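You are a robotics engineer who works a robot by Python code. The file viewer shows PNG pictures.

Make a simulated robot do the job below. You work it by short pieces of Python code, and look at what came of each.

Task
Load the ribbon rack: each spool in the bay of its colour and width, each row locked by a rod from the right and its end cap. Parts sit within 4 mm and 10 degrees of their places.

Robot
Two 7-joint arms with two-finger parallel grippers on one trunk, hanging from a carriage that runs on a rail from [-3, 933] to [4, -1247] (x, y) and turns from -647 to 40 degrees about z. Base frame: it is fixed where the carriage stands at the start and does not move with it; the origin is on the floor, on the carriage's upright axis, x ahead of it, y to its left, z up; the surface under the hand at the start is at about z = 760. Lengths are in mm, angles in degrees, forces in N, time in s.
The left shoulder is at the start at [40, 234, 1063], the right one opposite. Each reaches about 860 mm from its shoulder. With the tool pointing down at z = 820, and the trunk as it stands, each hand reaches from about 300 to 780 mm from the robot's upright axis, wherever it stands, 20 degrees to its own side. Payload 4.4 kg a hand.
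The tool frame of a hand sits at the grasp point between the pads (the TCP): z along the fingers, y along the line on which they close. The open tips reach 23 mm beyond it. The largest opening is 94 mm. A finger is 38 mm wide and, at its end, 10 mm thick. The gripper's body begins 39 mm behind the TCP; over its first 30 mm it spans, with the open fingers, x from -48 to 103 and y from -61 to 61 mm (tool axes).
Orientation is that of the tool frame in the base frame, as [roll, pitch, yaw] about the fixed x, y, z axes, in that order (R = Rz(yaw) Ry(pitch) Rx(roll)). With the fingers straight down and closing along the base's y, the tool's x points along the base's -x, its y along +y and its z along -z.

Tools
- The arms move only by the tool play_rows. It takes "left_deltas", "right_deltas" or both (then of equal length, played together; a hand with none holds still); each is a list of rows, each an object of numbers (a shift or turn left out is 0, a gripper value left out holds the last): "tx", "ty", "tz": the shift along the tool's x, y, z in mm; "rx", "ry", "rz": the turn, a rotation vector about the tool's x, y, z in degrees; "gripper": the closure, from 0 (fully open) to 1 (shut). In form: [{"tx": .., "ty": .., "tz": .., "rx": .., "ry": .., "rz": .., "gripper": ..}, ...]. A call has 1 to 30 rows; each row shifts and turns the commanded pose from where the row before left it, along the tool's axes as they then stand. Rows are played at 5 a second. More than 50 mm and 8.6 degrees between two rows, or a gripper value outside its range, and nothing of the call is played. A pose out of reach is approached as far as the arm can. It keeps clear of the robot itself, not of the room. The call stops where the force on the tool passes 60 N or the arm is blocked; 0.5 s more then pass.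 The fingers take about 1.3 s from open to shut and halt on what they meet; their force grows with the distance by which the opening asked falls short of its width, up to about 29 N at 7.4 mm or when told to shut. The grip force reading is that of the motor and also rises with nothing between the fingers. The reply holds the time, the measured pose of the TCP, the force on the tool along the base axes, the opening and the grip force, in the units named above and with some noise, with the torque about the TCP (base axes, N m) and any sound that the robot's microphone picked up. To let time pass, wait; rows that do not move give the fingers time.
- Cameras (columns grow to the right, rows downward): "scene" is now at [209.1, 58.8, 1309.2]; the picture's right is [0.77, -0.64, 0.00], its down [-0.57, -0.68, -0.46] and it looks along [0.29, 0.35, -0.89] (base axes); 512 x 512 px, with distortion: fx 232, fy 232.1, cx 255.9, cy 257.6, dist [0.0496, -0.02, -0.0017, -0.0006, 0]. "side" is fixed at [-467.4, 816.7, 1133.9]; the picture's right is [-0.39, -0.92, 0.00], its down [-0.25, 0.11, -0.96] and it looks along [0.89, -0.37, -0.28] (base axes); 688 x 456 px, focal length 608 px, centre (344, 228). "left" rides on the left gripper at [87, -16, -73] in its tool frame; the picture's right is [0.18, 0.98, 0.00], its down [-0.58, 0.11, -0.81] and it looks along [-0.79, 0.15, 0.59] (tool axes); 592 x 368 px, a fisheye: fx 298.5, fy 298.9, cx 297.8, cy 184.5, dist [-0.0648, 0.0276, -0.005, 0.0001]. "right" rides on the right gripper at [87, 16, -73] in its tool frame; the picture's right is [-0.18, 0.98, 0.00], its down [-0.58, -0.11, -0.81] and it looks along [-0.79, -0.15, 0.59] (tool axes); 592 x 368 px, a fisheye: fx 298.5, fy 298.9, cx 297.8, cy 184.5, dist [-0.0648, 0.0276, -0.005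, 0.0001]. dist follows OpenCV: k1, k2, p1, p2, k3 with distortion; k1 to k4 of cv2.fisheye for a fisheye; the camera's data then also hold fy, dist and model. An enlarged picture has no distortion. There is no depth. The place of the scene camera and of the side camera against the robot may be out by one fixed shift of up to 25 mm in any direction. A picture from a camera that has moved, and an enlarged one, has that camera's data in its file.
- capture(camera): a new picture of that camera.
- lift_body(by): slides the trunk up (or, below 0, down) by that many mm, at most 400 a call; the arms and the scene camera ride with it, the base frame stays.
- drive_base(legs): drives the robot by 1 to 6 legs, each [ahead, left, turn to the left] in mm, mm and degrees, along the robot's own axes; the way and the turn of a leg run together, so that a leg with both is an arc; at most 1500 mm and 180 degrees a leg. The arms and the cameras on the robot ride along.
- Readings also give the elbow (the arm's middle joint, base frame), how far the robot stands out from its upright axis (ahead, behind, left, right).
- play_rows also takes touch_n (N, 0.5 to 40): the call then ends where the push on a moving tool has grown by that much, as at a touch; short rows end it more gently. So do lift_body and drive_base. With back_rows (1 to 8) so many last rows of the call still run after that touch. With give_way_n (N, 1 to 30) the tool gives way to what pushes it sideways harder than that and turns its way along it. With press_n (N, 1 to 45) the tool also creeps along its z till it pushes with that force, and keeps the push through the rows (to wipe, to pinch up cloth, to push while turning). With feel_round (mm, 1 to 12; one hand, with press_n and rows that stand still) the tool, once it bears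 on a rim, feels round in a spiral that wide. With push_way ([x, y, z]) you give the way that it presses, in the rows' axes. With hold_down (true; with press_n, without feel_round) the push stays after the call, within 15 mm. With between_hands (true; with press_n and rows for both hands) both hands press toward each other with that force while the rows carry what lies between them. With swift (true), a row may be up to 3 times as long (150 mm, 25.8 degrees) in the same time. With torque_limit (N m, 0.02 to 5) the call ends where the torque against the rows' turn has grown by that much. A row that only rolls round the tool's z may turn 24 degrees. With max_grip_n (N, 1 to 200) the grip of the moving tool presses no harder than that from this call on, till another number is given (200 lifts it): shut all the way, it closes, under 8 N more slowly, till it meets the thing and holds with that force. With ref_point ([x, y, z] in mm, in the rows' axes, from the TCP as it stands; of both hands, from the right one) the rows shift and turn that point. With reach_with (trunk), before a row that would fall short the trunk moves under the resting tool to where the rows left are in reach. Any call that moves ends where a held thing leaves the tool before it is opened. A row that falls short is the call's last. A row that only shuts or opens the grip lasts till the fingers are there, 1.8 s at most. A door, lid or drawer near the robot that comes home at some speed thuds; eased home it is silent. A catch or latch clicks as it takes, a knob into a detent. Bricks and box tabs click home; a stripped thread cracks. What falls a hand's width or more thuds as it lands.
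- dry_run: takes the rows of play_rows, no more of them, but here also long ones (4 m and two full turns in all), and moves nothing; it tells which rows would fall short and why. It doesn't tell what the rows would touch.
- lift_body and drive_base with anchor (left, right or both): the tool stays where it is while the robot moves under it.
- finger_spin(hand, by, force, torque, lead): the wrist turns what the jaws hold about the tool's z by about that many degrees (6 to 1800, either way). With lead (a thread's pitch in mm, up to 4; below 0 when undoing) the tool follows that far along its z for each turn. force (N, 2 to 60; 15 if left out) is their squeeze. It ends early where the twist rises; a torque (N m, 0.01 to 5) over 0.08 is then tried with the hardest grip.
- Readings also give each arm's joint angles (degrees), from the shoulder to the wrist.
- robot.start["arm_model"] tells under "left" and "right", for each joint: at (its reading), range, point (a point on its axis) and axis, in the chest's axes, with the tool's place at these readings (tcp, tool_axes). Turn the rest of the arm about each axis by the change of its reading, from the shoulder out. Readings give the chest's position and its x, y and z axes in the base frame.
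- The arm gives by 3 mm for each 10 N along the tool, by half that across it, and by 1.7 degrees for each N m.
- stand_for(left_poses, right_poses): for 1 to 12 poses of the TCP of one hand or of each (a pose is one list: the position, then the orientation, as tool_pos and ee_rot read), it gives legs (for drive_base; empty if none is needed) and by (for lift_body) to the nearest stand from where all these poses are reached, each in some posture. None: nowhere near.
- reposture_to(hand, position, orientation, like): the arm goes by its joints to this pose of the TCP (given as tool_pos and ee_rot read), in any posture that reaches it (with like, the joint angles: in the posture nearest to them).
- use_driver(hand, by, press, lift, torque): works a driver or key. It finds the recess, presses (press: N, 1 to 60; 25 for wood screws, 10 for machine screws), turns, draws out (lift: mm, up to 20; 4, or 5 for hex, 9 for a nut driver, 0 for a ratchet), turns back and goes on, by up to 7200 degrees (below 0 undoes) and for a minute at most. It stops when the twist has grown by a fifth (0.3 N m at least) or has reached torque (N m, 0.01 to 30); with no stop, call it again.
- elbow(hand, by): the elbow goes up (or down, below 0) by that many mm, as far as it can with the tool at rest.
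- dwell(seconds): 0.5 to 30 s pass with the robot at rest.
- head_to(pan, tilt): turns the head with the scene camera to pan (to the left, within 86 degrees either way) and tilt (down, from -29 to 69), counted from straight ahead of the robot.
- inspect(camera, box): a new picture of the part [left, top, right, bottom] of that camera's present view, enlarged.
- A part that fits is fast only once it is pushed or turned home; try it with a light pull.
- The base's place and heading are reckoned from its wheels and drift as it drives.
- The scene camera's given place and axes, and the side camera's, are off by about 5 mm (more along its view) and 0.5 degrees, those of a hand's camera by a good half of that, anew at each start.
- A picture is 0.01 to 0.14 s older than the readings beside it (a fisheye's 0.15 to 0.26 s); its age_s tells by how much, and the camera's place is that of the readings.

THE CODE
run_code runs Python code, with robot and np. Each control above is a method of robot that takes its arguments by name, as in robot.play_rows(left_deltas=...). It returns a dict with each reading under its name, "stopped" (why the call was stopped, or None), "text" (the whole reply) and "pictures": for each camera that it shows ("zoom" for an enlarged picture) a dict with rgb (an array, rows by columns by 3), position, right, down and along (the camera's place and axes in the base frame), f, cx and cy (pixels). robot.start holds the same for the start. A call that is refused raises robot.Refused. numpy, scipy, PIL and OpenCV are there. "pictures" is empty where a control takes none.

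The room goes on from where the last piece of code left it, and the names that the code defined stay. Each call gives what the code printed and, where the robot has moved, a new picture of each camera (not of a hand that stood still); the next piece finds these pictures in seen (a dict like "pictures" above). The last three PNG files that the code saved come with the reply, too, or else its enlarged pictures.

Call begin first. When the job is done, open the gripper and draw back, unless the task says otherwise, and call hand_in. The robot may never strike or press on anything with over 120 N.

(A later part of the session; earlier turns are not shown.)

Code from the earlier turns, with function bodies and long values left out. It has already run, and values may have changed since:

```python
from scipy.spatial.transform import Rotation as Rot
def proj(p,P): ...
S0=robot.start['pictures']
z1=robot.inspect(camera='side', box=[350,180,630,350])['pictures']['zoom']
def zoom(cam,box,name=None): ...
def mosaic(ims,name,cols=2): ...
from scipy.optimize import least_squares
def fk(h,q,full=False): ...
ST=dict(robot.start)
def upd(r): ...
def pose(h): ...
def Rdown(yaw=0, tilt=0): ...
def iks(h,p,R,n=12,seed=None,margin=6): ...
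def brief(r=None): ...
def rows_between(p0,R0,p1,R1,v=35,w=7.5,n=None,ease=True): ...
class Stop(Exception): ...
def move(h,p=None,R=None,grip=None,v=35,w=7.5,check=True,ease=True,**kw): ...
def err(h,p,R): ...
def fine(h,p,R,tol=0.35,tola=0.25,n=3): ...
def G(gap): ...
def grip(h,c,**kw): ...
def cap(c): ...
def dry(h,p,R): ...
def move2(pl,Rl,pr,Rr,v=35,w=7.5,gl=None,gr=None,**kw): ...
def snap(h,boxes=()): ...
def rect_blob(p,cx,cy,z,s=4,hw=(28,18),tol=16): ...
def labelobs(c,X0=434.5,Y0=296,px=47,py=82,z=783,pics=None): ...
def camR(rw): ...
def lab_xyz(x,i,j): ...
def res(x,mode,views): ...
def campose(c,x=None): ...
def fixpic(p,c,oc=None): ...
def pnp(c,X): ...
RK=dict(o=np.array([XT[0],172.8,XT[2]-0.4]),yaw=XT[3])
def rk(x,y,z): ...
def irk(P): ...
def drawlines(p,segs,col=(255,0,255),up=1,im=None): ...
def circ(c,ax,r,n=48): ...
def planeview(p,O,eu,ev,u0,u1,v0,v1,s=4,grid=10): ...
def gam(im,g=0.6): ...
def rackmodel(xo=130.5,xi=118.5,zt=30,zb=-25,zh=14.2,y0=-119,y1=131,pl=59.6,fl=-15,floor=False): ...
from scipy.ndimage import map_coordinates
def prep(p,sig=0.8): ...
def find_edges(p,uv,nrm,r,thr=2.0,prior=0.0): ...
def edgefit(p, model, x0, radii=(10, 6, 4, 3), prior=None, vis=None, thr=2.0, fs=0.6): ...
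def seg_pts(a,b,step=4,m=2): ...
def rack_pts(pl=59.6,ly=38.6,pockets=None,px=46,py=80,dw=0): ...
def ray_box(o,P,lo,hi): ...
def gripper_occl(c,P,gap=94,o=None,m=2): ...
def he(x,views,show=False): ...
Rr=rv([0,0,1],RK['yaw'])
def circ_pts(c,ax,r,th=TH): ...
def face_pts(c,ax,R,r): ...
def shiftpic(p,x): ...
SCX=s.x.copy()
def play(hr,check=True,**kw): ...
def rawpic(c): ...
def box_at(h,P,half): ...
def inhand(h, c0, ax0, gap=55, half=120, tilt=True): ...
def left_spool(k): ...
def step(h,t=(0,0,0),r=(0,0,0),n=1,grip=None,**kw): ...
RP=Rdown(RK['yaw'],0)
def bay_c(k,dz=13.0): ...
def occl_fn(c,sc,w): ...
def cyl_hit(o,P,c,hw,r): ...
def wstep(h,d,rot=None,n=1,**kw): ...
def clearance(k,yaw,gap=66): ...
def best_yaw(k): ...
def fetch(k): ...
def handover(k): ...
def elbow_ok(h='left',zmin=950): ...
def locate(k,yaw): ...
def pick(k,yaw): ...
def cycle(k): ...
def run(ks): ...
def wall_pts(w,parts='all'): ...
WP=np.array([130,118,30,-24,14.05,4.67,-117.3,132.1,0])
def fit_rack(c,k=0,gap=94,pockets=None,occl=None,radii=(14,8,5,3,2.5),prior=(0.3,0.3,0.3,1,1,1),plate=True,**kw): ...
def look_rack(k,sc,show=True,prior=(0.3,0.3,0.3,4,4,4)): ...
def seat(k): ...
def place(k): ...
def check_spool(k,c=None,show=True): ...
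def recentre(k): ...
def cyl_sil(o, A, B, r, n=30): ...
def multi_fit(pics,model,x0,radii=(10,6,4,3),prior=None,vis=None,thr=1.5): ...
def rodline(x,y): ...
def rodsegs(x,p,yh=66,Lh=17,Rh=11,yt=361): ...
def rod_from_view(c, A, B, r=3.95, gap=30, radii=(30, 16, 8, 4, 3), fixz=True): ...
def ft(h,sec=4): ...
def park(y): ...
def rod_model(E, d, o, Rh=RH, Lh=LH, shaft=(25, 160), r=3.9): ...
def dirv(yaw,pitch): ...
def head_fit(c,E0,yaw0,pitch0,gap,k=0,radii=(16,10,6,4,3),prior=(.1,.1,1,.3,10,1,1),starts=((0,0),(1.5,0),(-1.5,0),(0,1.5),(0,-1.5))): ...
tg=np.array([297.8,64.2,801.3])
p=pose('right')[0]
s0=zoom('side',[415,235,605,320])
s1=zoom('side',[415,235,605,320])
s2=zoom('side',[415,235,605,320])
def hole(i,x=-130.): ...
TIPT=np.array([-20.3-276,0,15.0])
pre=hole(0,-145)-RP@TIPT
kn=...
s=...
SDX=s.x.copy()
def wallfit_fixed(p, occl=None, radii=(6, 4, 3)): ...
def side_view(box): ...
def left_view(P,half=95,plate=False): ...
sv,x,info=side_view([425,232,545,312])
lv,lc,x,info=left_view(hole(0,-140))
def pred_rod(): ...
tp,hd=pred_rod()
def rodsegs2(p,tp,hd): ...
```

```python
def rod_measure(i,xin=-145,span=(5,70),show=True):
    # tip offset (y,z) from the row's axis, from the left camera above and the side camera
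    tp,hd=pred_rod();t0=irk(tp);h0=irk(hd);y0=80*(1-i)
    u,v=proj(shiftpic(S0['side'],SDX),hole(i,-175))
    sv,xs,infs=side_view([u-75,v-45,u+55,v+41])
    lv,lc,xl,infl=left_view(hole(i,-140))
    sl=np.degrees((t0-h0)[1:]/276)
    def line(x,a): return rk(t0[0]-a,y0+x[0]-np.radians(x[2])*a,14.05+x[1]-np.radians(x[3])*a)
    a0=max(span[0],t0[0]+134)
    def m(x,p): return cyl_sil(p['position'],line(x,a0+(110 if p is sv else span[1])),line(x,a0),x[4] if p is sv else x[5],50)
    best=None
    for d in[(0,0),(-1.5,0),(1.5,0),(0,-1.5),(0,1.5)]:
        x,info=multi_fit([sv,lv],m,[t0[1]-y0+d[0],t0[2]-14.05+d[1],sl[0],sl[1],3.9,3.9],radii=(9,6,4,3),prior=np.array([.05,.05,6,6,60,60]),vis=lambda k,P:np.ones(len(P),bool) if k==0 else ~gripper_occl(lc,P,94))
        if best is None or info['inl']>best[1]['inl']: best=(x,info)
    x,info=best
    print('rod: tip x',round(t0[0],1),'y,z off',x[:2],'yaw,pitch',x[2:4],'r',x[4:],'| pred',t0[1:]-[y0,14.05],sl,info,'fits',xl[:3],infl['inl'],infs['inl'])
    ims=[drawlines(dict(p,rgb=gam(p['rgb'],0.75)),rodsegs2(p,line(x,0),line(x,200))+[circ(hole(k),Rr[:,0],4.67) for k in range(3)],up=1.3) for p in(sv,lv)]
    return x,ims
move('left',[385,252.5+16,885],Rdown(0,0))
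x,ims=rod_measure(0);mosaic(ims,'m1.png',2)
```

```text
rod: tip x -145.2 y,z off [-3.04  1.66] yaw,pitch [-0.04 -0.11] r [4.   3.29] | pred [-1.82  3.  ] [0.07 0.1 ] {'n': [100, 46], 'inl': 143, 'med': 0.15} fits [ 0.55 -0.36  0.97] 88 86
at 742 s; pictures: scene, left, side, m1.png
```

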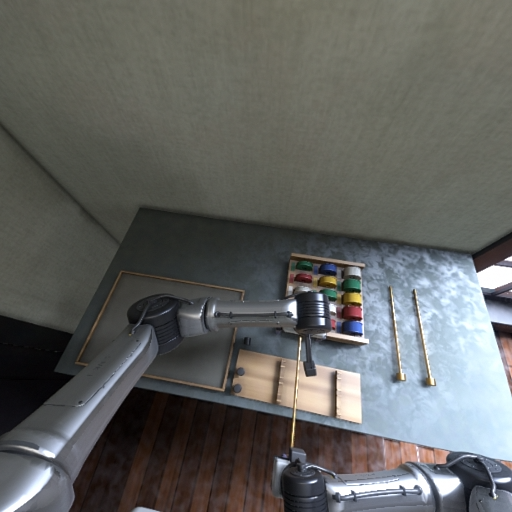

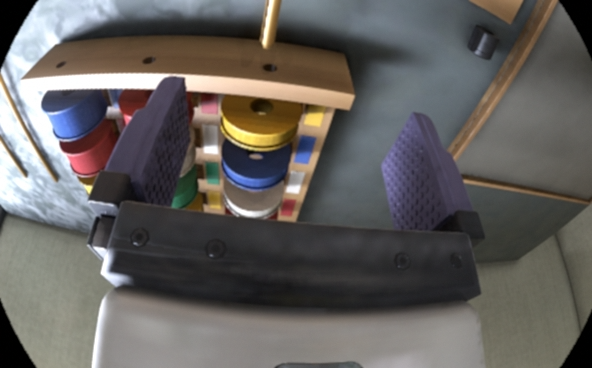

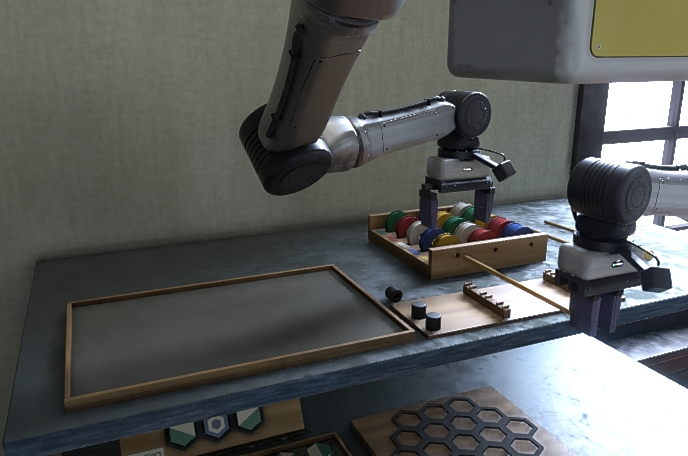

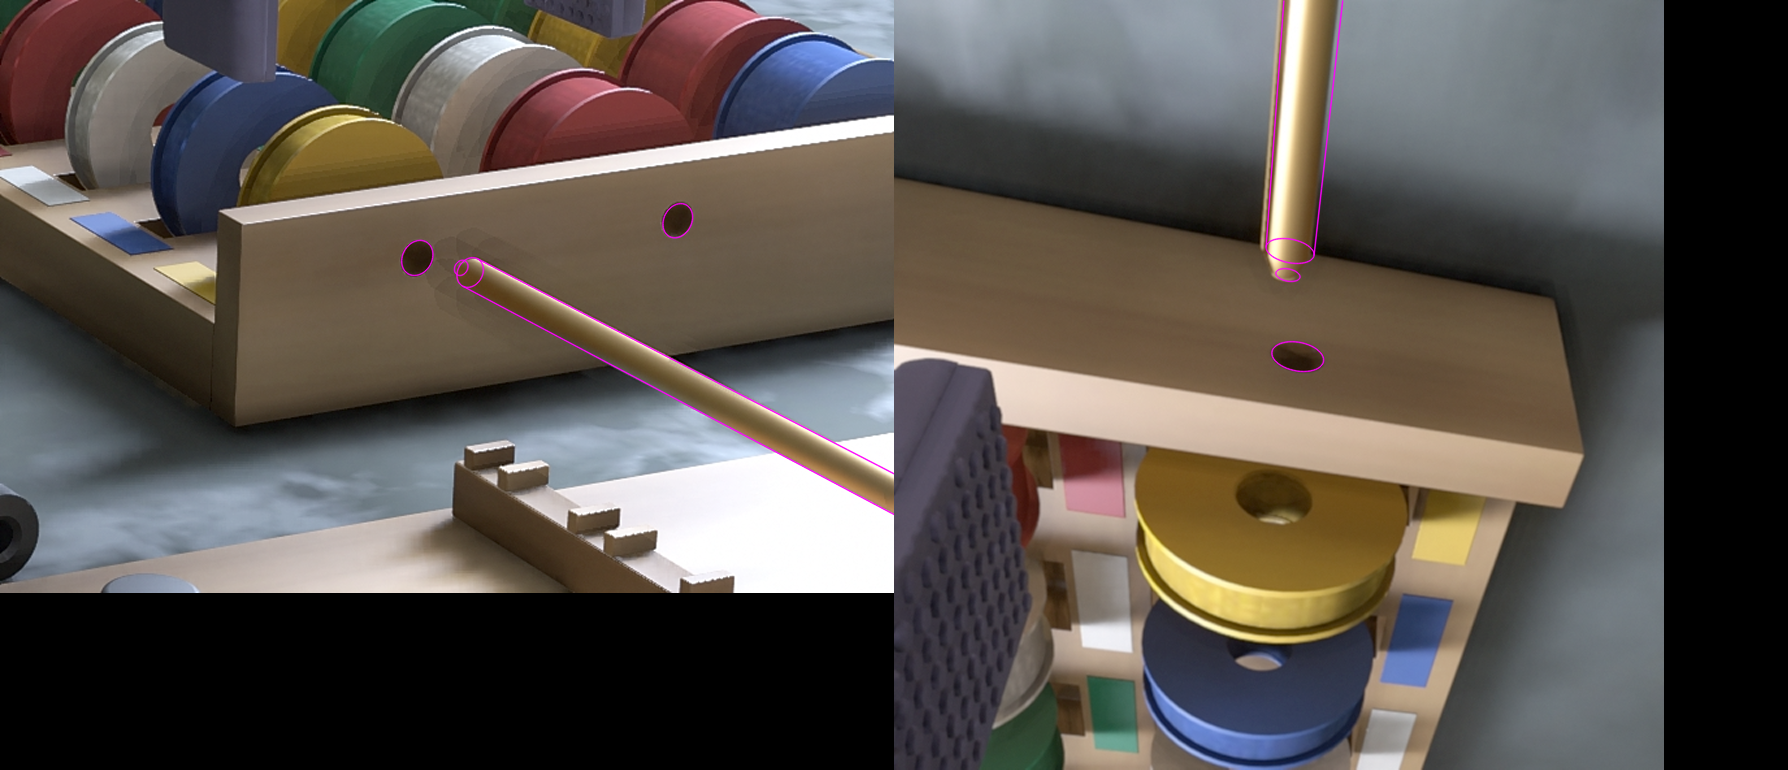

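```python
def outer_edges(p,A,B,r=4.0,n=30,reach=3.5,thr=7):
    # walk in from both sides to the first clear change of colour; returns centre points (px) and widths (mm)
    lab=prep(p);A=np.array(A);B=np.array(B);P,_=cyl_sil(p['position'],A,B,r,n);a=proj(p,P[:n]);b=proj(p,P[n:])
    mid=(a+b)/2;t=mid[-1]-mid[0];t/=np.linalg.norm(t);nr=np.array([-t[1],t[0]]);hw=np.abs((a-b)@nr)/2
    H,W=lab.shape[:2];out=[]
    for i in range(n):
        ppm=hw[i]/r;L=hw[i]+reach*ppm+3;ts=np.arange(-L,L+0.01,0.25)
        pts=mid[i]+ts[:,None]*nr
        if pts.min()<2 or pts[:,0].max()>W-3 or pts[:,1].max()>H-3: continue
        pr=sum(np.stack([map_coordinates(lab[...,c],[pts[:,1]+k*t[1],pts[:,0]+k*t[0]],order=1) for c in range(3)],-1) for k in(-2,0,2))/3*[0.5,1,1]
        g=np.linalg.norm(pr[8:]-pr[:-8],axis=1);tt=ts[4:-4];e=[]
        for gg,t_ in((g,tt),(g[::-1],tt[::-1])):
            k=np.argmax(gg>thr)
            if gg[k]<=thr: break
            while k+1<len(gg) and gg[k+1]>gg[k]: k+=1
            e.append(t_[k])
        if len(e)==2: out.append((i/(n-1),*(mid[i]+nr*(e[0]+e[1])/2),(e[1]-e[0])/ppm))
    return np.array(out),nr
def rod_measure(i,show=True):
    tp,hd=pred_rod();t0=irk(tp);h0=irk(hd);y0=80*(1-i)
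    u,v=proj(shiftpic(S0['side'],SDX),hole(i,-175))
    sv,xs,infs=side_view([u-75,v-45,u+55,v+41])
    lv,lc,xl,infl=left_view(hole(i,-140))
    sl=np.degrees((t0-h0)[1:]/276)
    def line(x,a): return rk(t0[0]-a,y0+x[0]-np.radians(x[2])*a,14.05+x[1]-np.radians(x[3])*a)
    a0=max(7,t0[0]+136);x0=np.array([t0[1]-y0,t0[2]-14.05,sl[0],sl[1]]);x=x0.copy()
    for it,reach in enumerate((4.5,2.0)):
        D=[]
        for p,L in((sv,110),(lv,40)):
            o,nr=outer_edges(p,line(x,a0),line(x,a0+L),n=40,reach=reach,thr=5)
            ok=np.abs(o[:,3]-8)<0.6;D.append((p,a0+o[ok,0]*L,o[ok,1:3],nr,np.median(o[ok,3]) if ok.any() else 0))
        f=lambda y:np.r_[np.concatenate([(proj(p,np.array([line(y,a_) for a_ in a]).reshape(-1,3))-uv)@nr for p,a,uv,nr,_ in D]),(y-x0)*[.02,.02,4,4]]
        s=least_squares(f,x,loss='cauchy',f_scale=1);x=s.x
    print('rod: tip x',round(t0[0],1),'y,z off',x[:2],'yaw,pitch',x[2:4],'| pred',x0,'n',[len(d[1]) for d in D],'w',[round(d[4],2) for d in D],'res',round(np.median(np.abs(s.fun)),2),'fits',infl['inl'],infs['inl'])
    ims=[drawlines(dict(p,rgb=gam(p['rgb'],0.75)),rodsegs2(p,line(x,0),line(x,200))+[circ(hole(k),Rr[:,0],4.67) for k in range(3)],up=1.3) for p in(sv,lv)]
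    return x,ims,min(len(d[1]) for d in D)
x,ims,n=rod_measure(0)
wstep('right',[9,-x[0],-x[1]],n=2)
x,ims,n=rod_measure(0);mosaic(ims,'m1.png',2)
```

```text
rod: tip x -145.2 y,z off [-3.78  1.37] yaw,pitch [-0.01 -0.03] | pred [-2.02  3.    0.07  0.1 ] n [30, 29] w [np.float64(7.94), np.float64(8.01)] res 0.12 fits 88 87
rod: tip x -135.6 y,z off [0.18 0.8 ] yaw,pitch [-0.13 -0.08] | pred [1.18 1.9  0.07 0.1 ] n [31, 39] w [np.float64(7.93), np.float64(7.99)] res 0.16 fits 88 82
at 744 s; pictures: scene, right, side, m1.png
```

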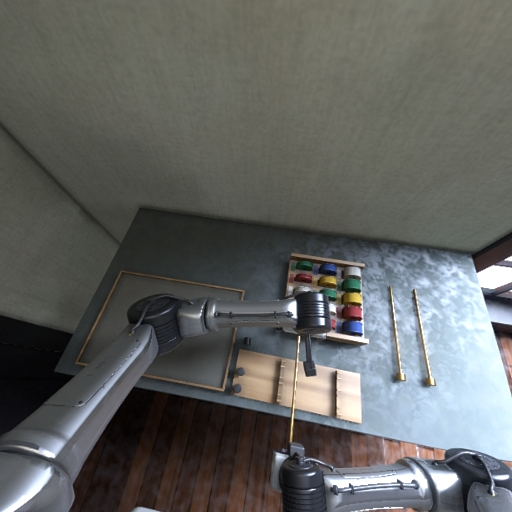

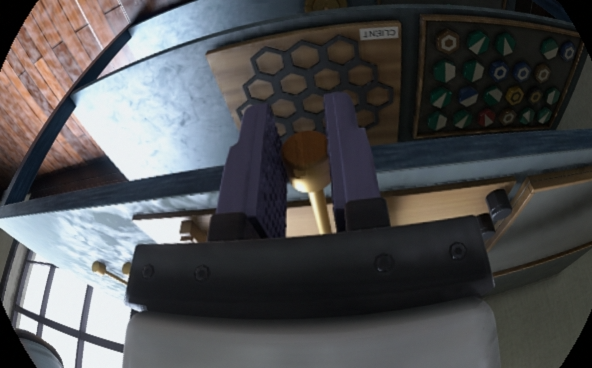

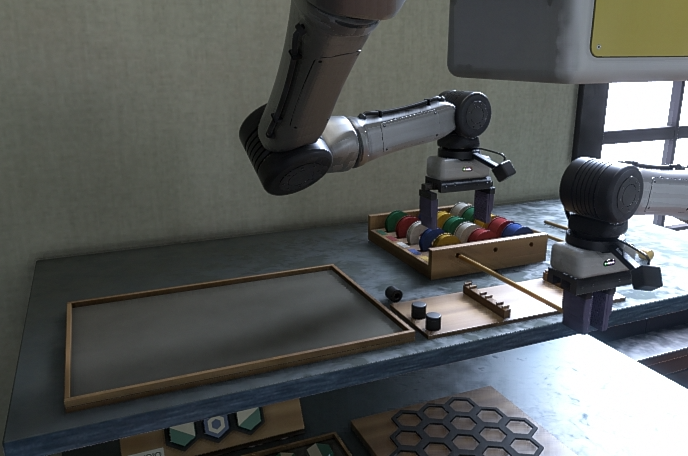

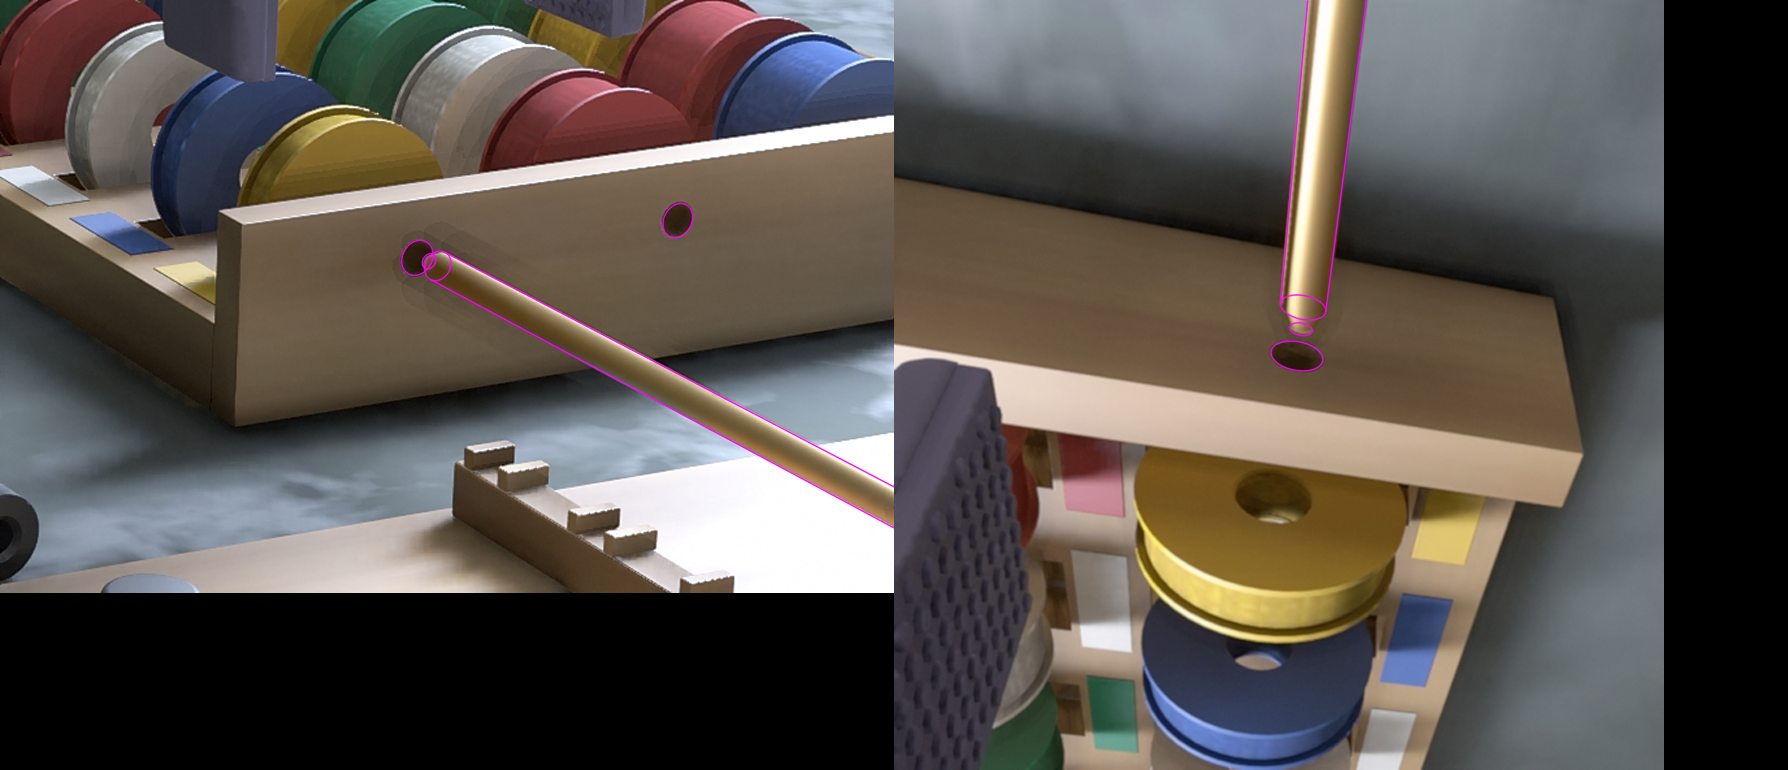

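```python
def feed(d,dy=0,dz=0,touch=3,stepmm=5):
    n=max(1,int(np.ceil(abs(d)/stepmm)));r=wstep('right',Rr[:,0]*d+[0,dy,dz],n=n,touch_n=touch,check=False)
    tp,hd=pred_rod();print('tip',irk(tp),'stop' if r['stopped'] else 'free','F',ST['right_force'],'T',ST['right_ft_torque']);return r
feed(2,-0.1,-0.7)
r=feed(25)
if not r['stopped']: r=feed(40)
lv,lc,xl,infl=left_view(hole(0,-110));print(xl,infl)
sv=zoom('side',[400,205,530,291]);mosaic([sv,lv],'m1.png',2)
```

```text
tip [-133.38   79.68   13.55] free F [0.2, 0.5, -0.6] T [-0.01, 0.09, 0.0]
tip [-107.68   81.57   14.15] free F [0.6, 0.5, 0.4] T [-0.01, 0.08, 0.02]
tip [-67.88  80.55  14.25] free F [0.1, -0.1, -0.5] T [-0.02, 0.08, -0.01]
[ 0.19 -0.41  1.21  0.02 -0.01 -0.02] {'n': 84, 'inl': 78, 'med': 0.12}
at 749 s; pictures: scene, right, side, m1.png
```

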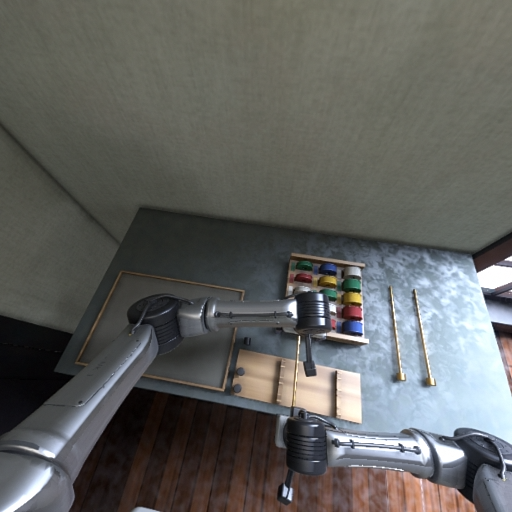

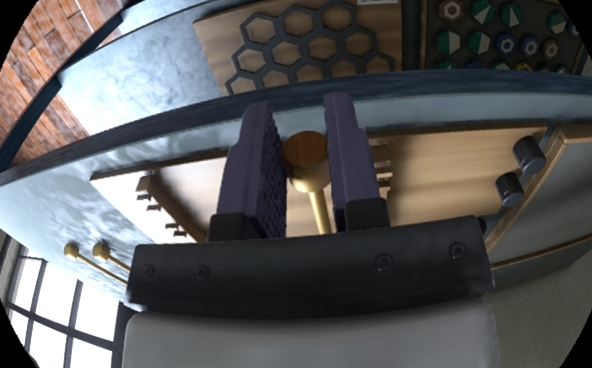

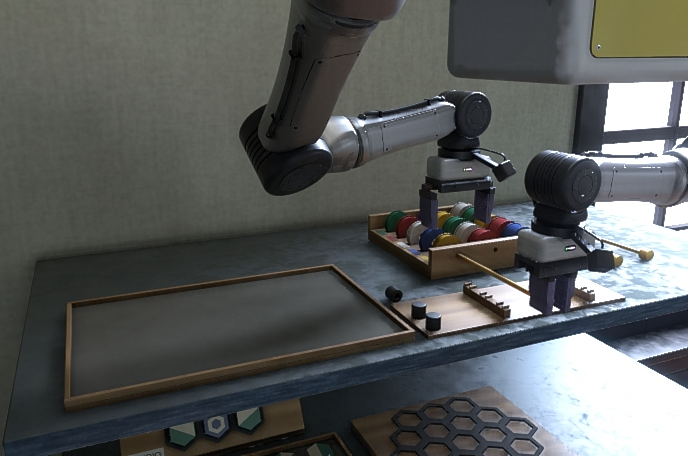

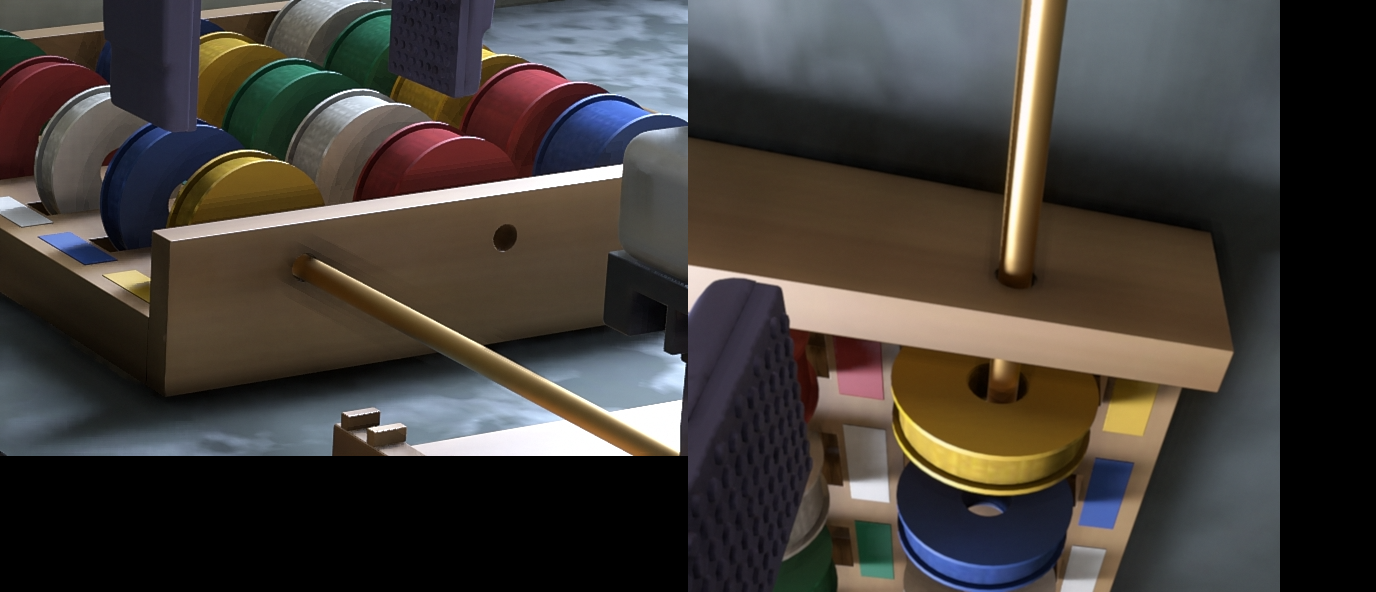

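```python
print(dry('left',[610,300,890],Rdown(-80,0))['text'])
move('left',[610,300,890],Rdown(-80,0))
for d in(45,45,45,45):
    r=feed(d)
    if r['stopped']: break
c=snap('left',[box_at('left',hole(0,105),70)])
mosaic([c['z'][0],zoom('right',[200,60,420,260])],'m1.png',2);brief()
```

```text
every row is in reach
tip [-21.88  82.23  15.65] free F [0.0, -0.4, -0.6] T [0.0, 0.08, -0.02]
tip [21.32 80.61 13.85] free F [0.7, 0.0, -0.4] T [-0.01, 0.07, 0.01]
tip [66.62 81.29 15.65] free F [-0.3, -0.4, -0.7] T [-0.02, 0.08, 0.0]
tip [111.52  83.07  14.05] free F [1.5, 0.1, -0.8] T [0.01, 0.06, -0.02]
t=760.9 stop=None chest=[-1.7, 339.3, 1274.6]
 l: p=[609.7, 301.5, 891.5] e=[179.8, 0.2, 100.4] F=[-0.3, 0.5, -0.9] T=[-0.01, 0.01, 0.0] gap=94.1 gf=0.1 q=[65, -3, -82, 46, 66, -79, -30]
 r: p=[339.7, 254.8, 815.5] e=[179.8, 0.1, -179.9] F=[0.0, -0.3, -0.3] T=[-0.03, 0.05, 0.01] gap=20.7 gf=29.2 q=[39, 31, -82, 111, 42, -87, 78]
at 761 s; pictures: scene, right, left, side, m1.png
```

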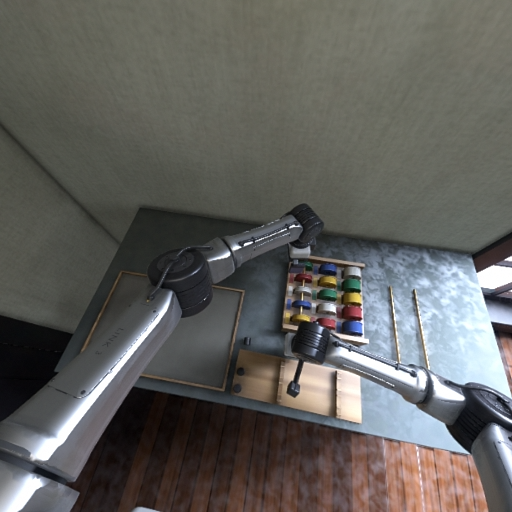

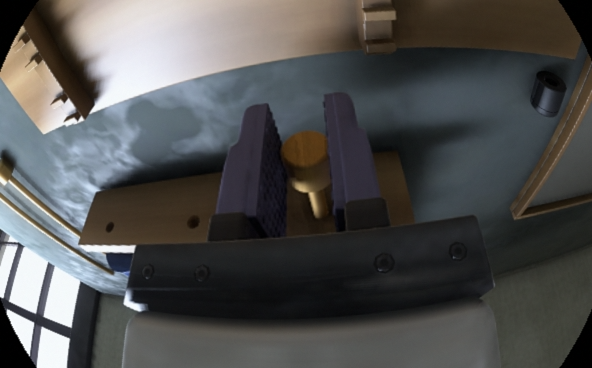

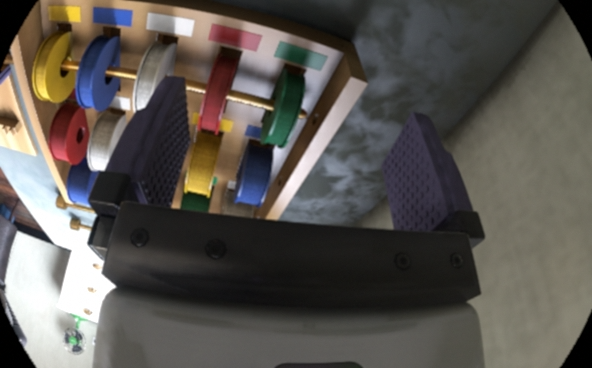

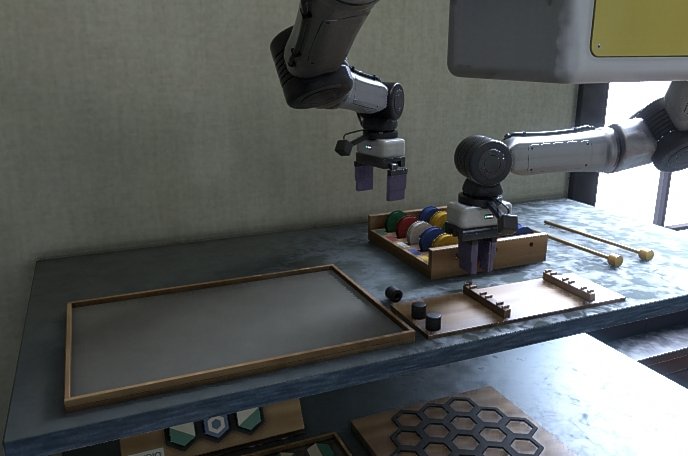

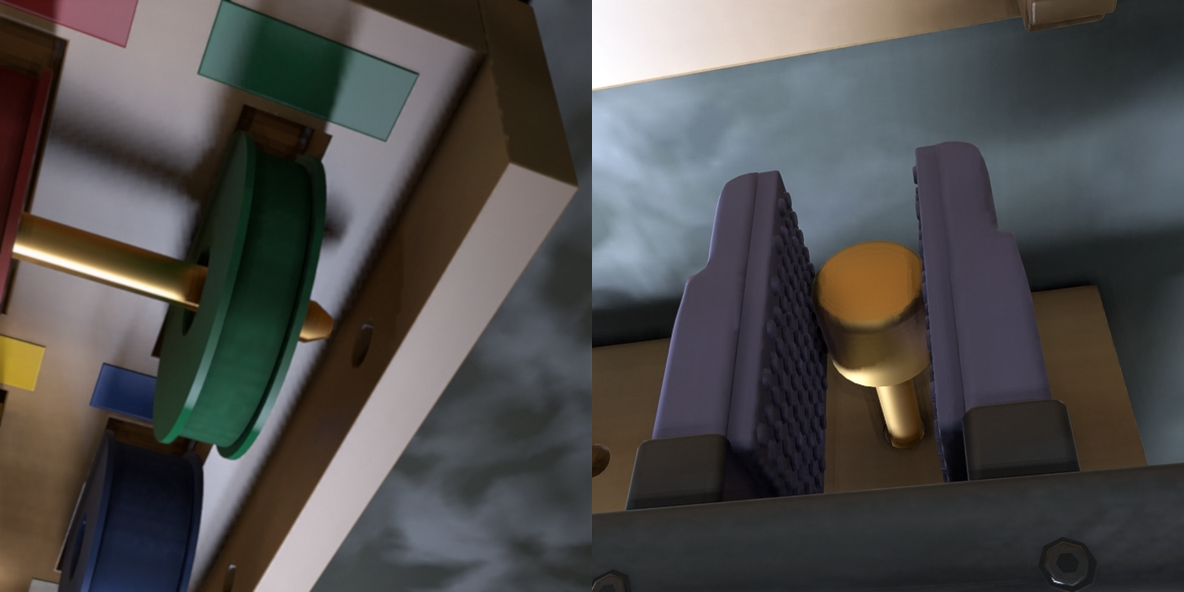

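```python
r=feed(14,dy=-0.4,stepmm=2.5)
if not r['stopped']: r=feed(26,stepmm=2.5)
c=snap('left',[box_at('left',hole(0,125),70)])
mosaic([c['z'][0],zoom('right',[200,60,420,260]),zoom('side',[420,215,520,290])],'m1.png',3);brief()
```

```text
tip [126.12  80.56  14.75] free F [-0.1, 0.3, -0.6] T [-0.04, 0.04, 0.0]
   >> stopped in row 11 (right hand): the force on the tool changed by as much as was asked; the commanded pose now lies on the row's line, as far along as the tool got
tip [146.22  80.75  13.85] stop F [-2.7, 0.5, -0.4] T [-0.01, 0.07, -0.05]
t=765.7 stop=None chest=[-1.7, 339.3, 1274.6]
 l: p=[609.7, 301.5, 891.5] e=[179.8, 0.2, 100.4] F=[0.7, -0.2, 0.6] T=[0.01, -0.02, 0.02] gap=94.1 gf=0.0 q=[65, -3, -82, 46, 66, -79, -30]
 r: p=[375.1, 253.6, 816.6] e=[179.8, 0.1, -179.9] F=[-0.2, -0.2, -1.5] T=[-0.02, 0.06, 0.02] gap=20.7 gf=29.0 q=[41, 29, -80, 106, 45, -86, 74]
at 766 s; pictures: scene, right, side
```

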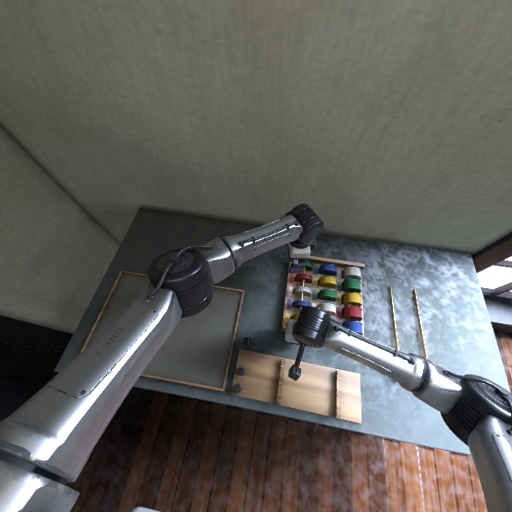

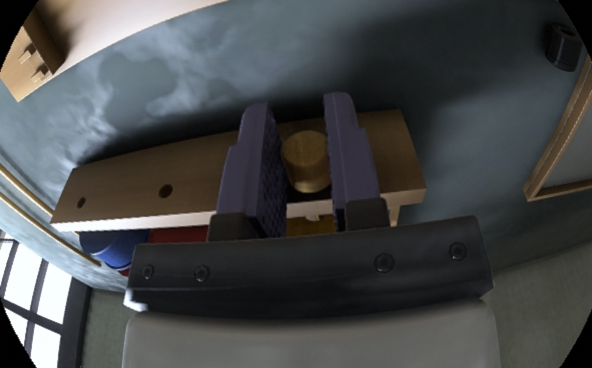

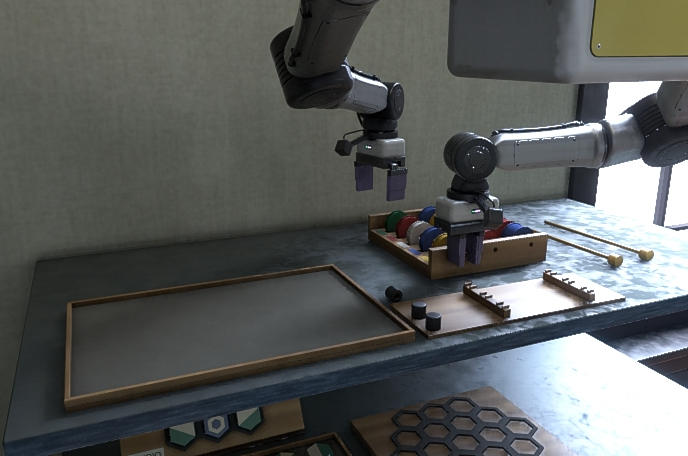

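```python
grip('right',G(34));step('right',(6,0,-55),n=3)
c=snap('left',[box_at('left',hole(0,125),70)]);c2=snap('right',[[200,0,420,200]])
mosaic([c['z'][0],c2['z'][0],zoom('side',[420,215,520,290])],'rod0.png',3)
print(fit_rack(c2,gap=34,occl=occl_fn(c2,[0,0,-500],1),radii=(12,8,5,3,2.5),prior=(0.3,0.3,0.3,10,10,3),pockets=[],plate=False))
```

```text
(array([-0.44,  0.94, -1.24,  0.  , -0.  , -0.  ]), {'n': 78, 'inl': 78, 'med': 0.13})
at 768 s; pictures: scene, right, side
```

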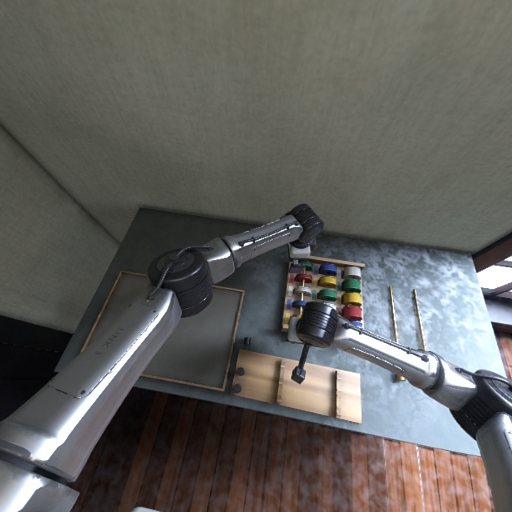

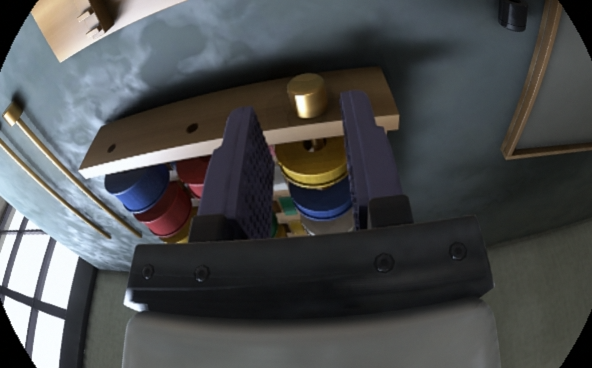

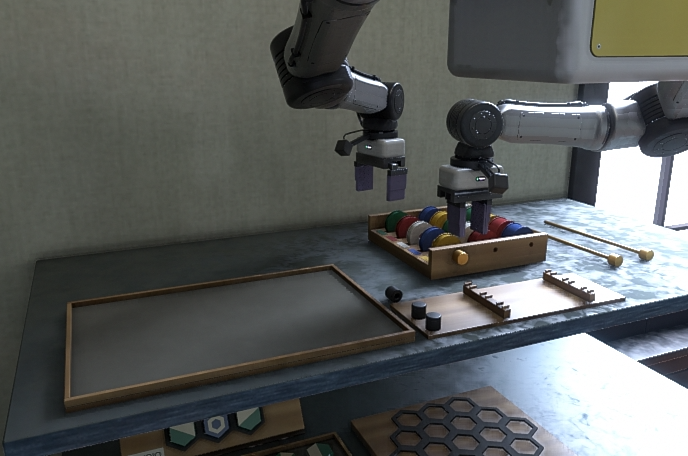

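```python
mosaic([gam(c['z'][0]['rgb'],0.7),c2['z'][0],zoom('side',[420,215,520,290])],'rod0b.png',2)
```

```text
at 768 s; pictures: rod0b.png
```

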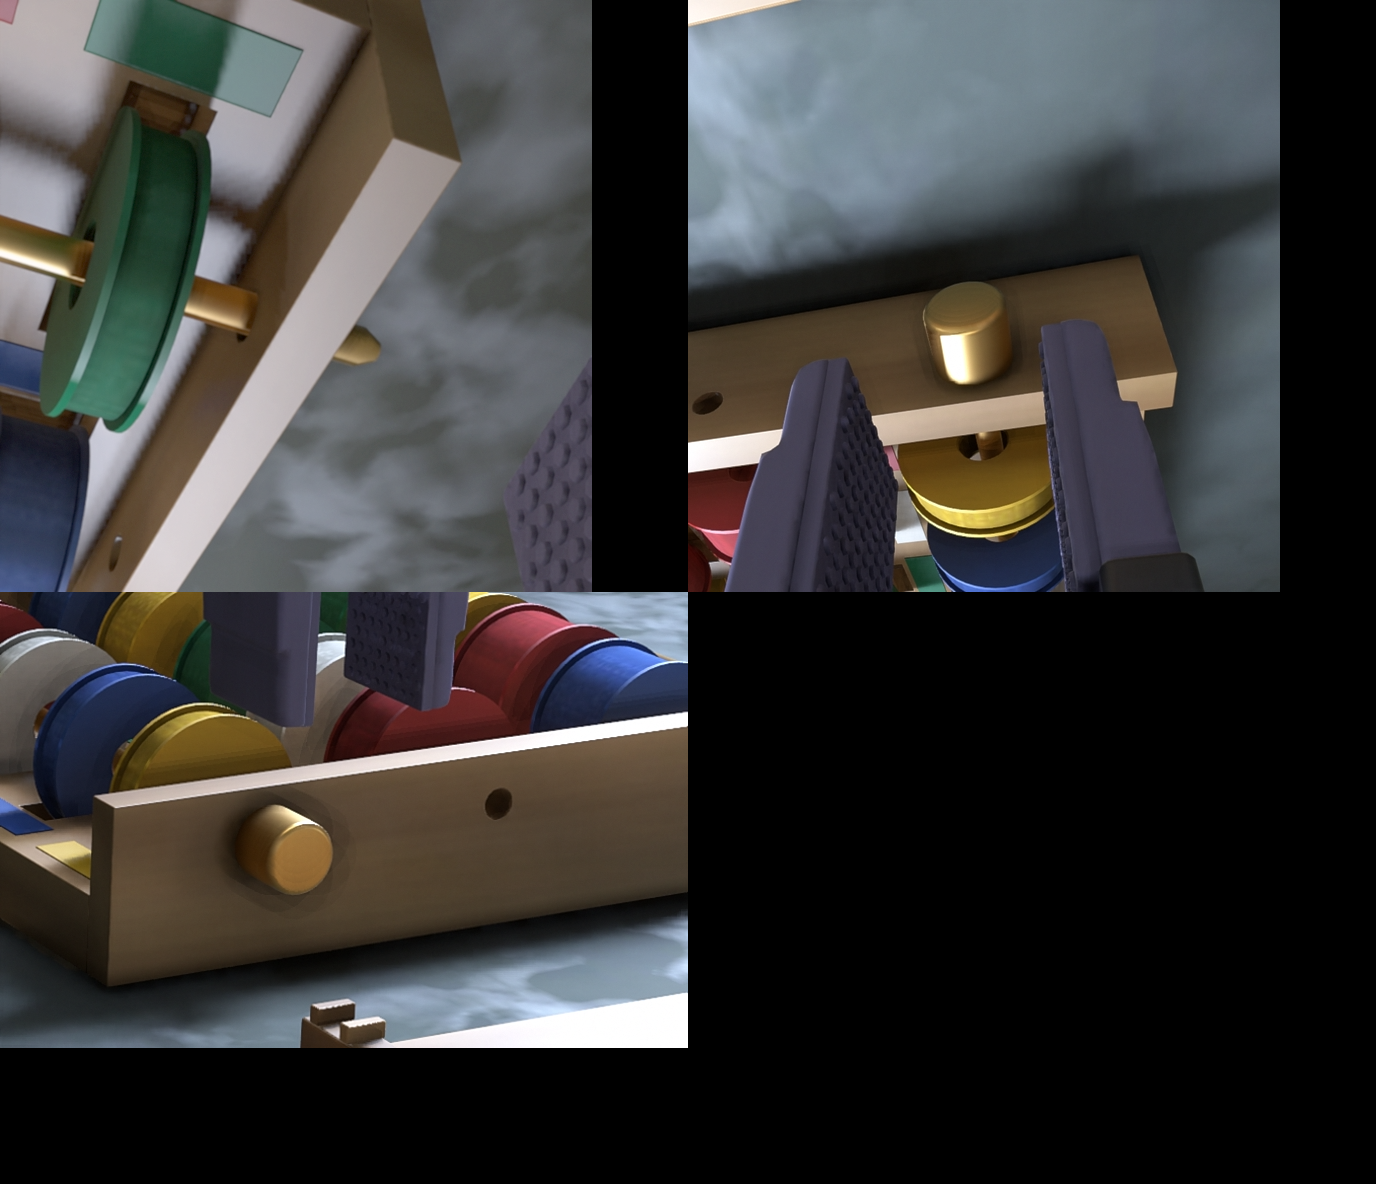

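```python
move('left',[480,420,920],Rdown(-30,0))
move('right',[360,100,880],RP,grip=G(40))
move('right',[308,-50,838],RP)
c=snap('right',[[200,0,400,200]])
x,info,im=head_fit(c,[320,-50,773],0,-1.5,40,radii=(24,16,10,6,4,3));print(x,info);mosaic([im],'m1.png',1);brief()
```

```text
[317.33 -49.49 773.26  -0.14  -1.49  10.76  16.7 ] {'n': [116], 'inl': 98, 'med': 0.32}
t=775.0 stop=None chest=[-0.9, 339.5, 1273.8]
 l: p=[481.2, 419.2, 919.4] e=[179.7, 0.0, 150.0] F=[-1.0, -0.4, 1.0] T=[0.02, -0.01, 0.01] gap=94.1 gf=0.0 q=[56, 26, -76, 98, 60, -92, 38]
 r: p=[304.5, -49.5, 835.6] e=[179.7, 0.1, 179.7] F=[-0.5, 0.2, -0.7] T=[0.01, 0.03, -0.01] gap=39.5 gf=0.0 q=[30, 75, -74, 118, 54, -62, 51]
at 775 s; pictures: scene, right, left, side, m1.png
```

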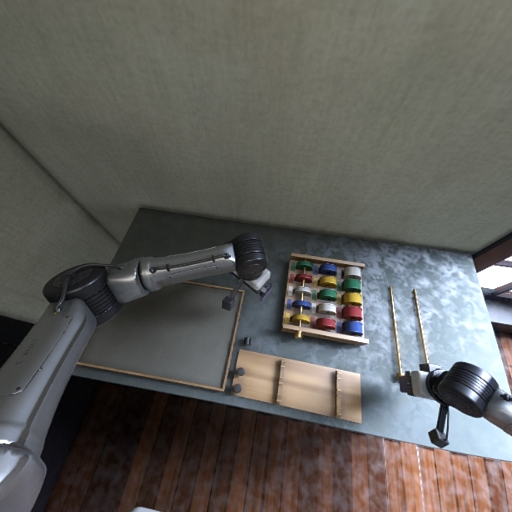

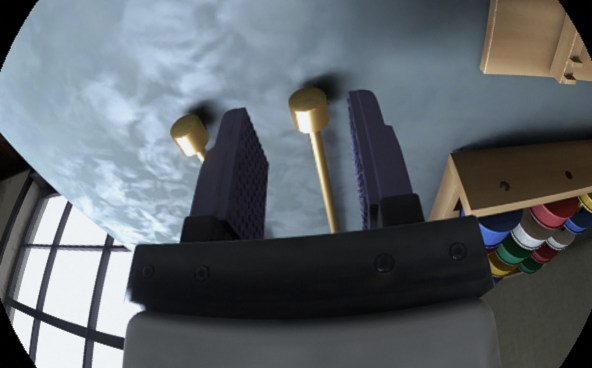

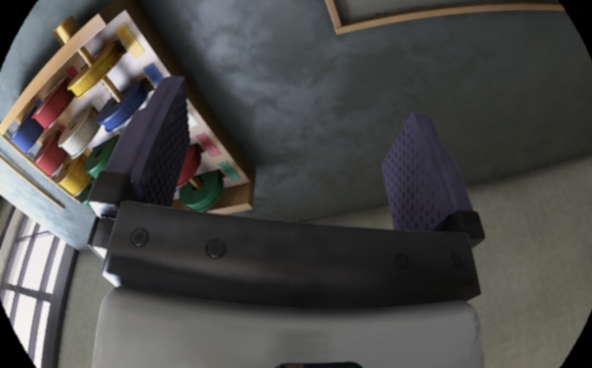

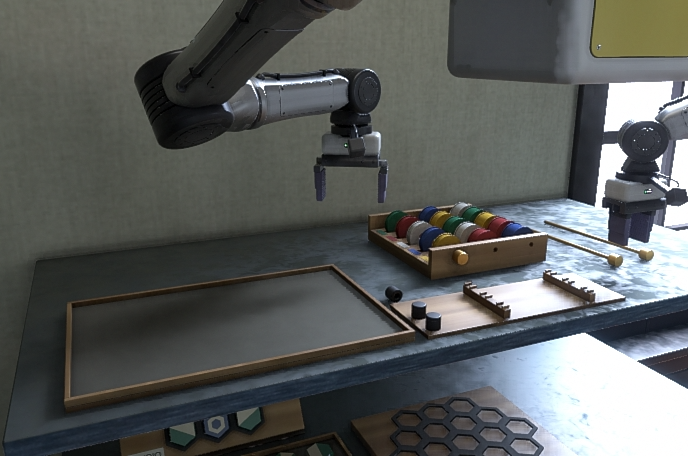

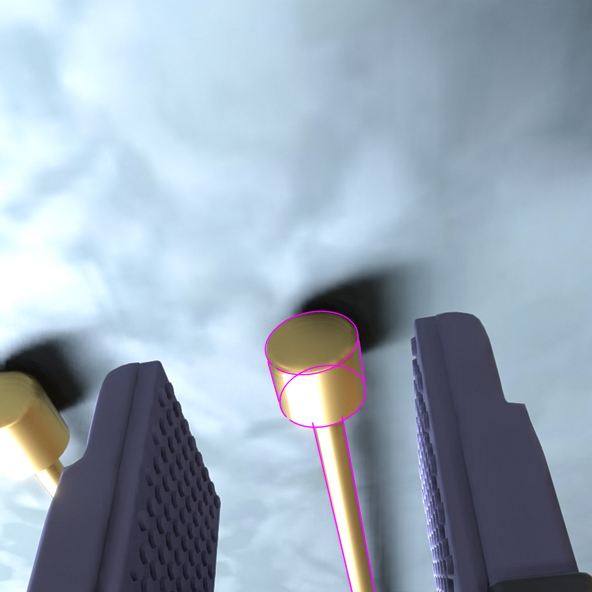

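```python
def pick_rod(x,c):
    o,_=campose(c);E=o+(x[:3]-o)*11.0/x[5];R=Rdown(x[3],-1.48);d=dirv(x[3],-1.48)
    tg=E+d*16.7-R@np.array([-20.0,0,15.0]);p,R0=pose('right');print('rel',tg-p)
    rot=np.degrees(Rot.from_matrix(R@R0.T).as_rotvec())
    wstep('right',[tg[0]-p[0],tg[1]-p[1],-24],rot=rot,n=2)
    wstep('right',[0,0,tg[2]-p[2]+24],n=4,touch_n=4)
    grip('right',1.0);print('gap',ST['right_finger_gap'],ST['right_force'],pose('right')[0])
    if not 19<ST['right_finger_gap']<23: raise Stop('gap')
    wstep('right',[0,0,20],n=4)
    p,_=pose('right');move('right',[p[0]-20,p[1],850],RP,v=20)
def bring_rod(i):
    pre=hole(i,-147)-RP@TIPT
    move('right',[pre[0]+25,0 ,850],RP,v=25)
    move('right',[pre[0],pre[1],845],RP,v=25)
    move('right',pre,RP,v=15)
    move('left',[385,hole(i)[1]+16,885],Rdown(0,0))
pre=hole(1,-147)-RP@TIPT
pick_rod(x,c)
print(dry('right',[pre[0]+25,0,850],RP)['text'],dry('right',[pre[0],pre[1],845],RP)['text'],dry('right',pre,RP)['text'])
brief()
```

```text
rel [ 12.18  -0.3  -50.23]
gap 21.0 [0.2, -0.5, -0.2] [318.1 -50.4 784.8]
every row is in reach every row is in reach every row is in reach
t=780.7 stop=None chest=[-1.7, 339.4, 1272.9]
 l: p=[481.2, 419.2, 919.4] e=[179.7, 0.0, 150.0] F=[0.1, -0.6, 0.5] T=[0.02, -0.03, 0.01] gap=94.1 gf=0.1 q=[56, 26, -76, 98, 60, -92, 38]
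 r: p=[296.9, -47.3, 849.5] e=[-179.9, 0.1, 179.8] F=[-0.2, 0.1, -0.7] T=[0.0, 0.06, 0.0] gap=20.5 gf=29.0 q=[32, 77, -76, 122, 54, -62, 52]
at 781 s; pictures: scene, right, side
```

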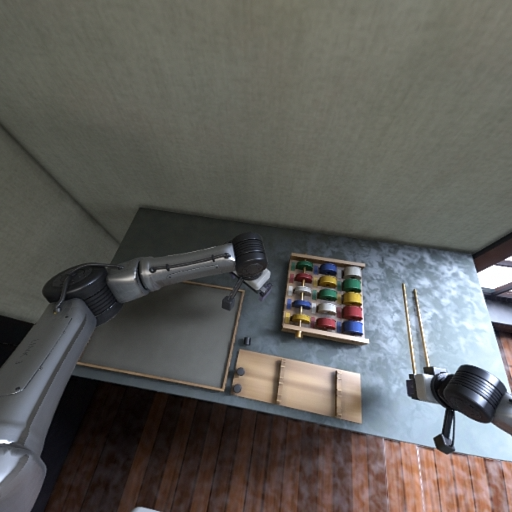

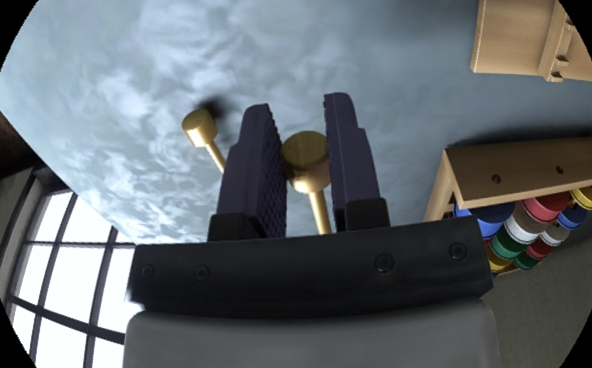

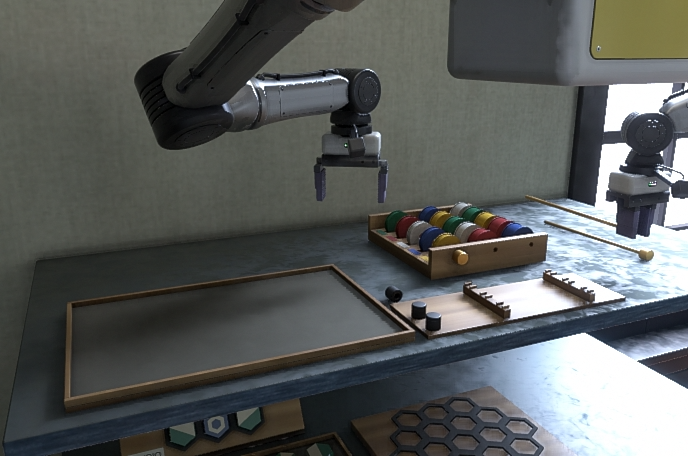

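```python
bring_rod(1)
x,ims,n=rod_measure(1);mosaic(ims,'m1.png',2);brief()
```

```text
>> right hand out of reach, approached as far as the arm can: row 4 (row 4: joint 4 at its end (1 is at the shoulder); short by 23.0 mm and 0.0 degrees)
rod: tip x -146.1 y,z off [-2.21  0.86] yaw,pitch [-0.3  -0.06] | pred [-0.79  0.98 -0.23  0.  ] n [22, 27] w [np.float64(7.83), np.float64(7.97)] res 0.12 fits 78 94
t=790.2 stop=None chest=[-1.2, 340.0, 1274.3]
 l: p=[385.3, 188.7, 884.4] e=[-179.9, 0.0, -179.9] F=[-0.6, -0.2, 0.2] T=[0.02, -0.03, 0.02] gap=94.1 gf=0.2 q=[47, -5, -78, 83, 45, -97, 81]
 r: p=[82.1, 172.8, 817.0] e=[179.9, 0.0, 179.8] F=[0.7, 0.2, -0.6] T=[0.02, 0.06, -0.01] gap=20.5 gf=29.0 q=[9, 48, -91, 139, 9, -91, 91]
at 790 s; pictures: scene, right, left, side, m1.png
```

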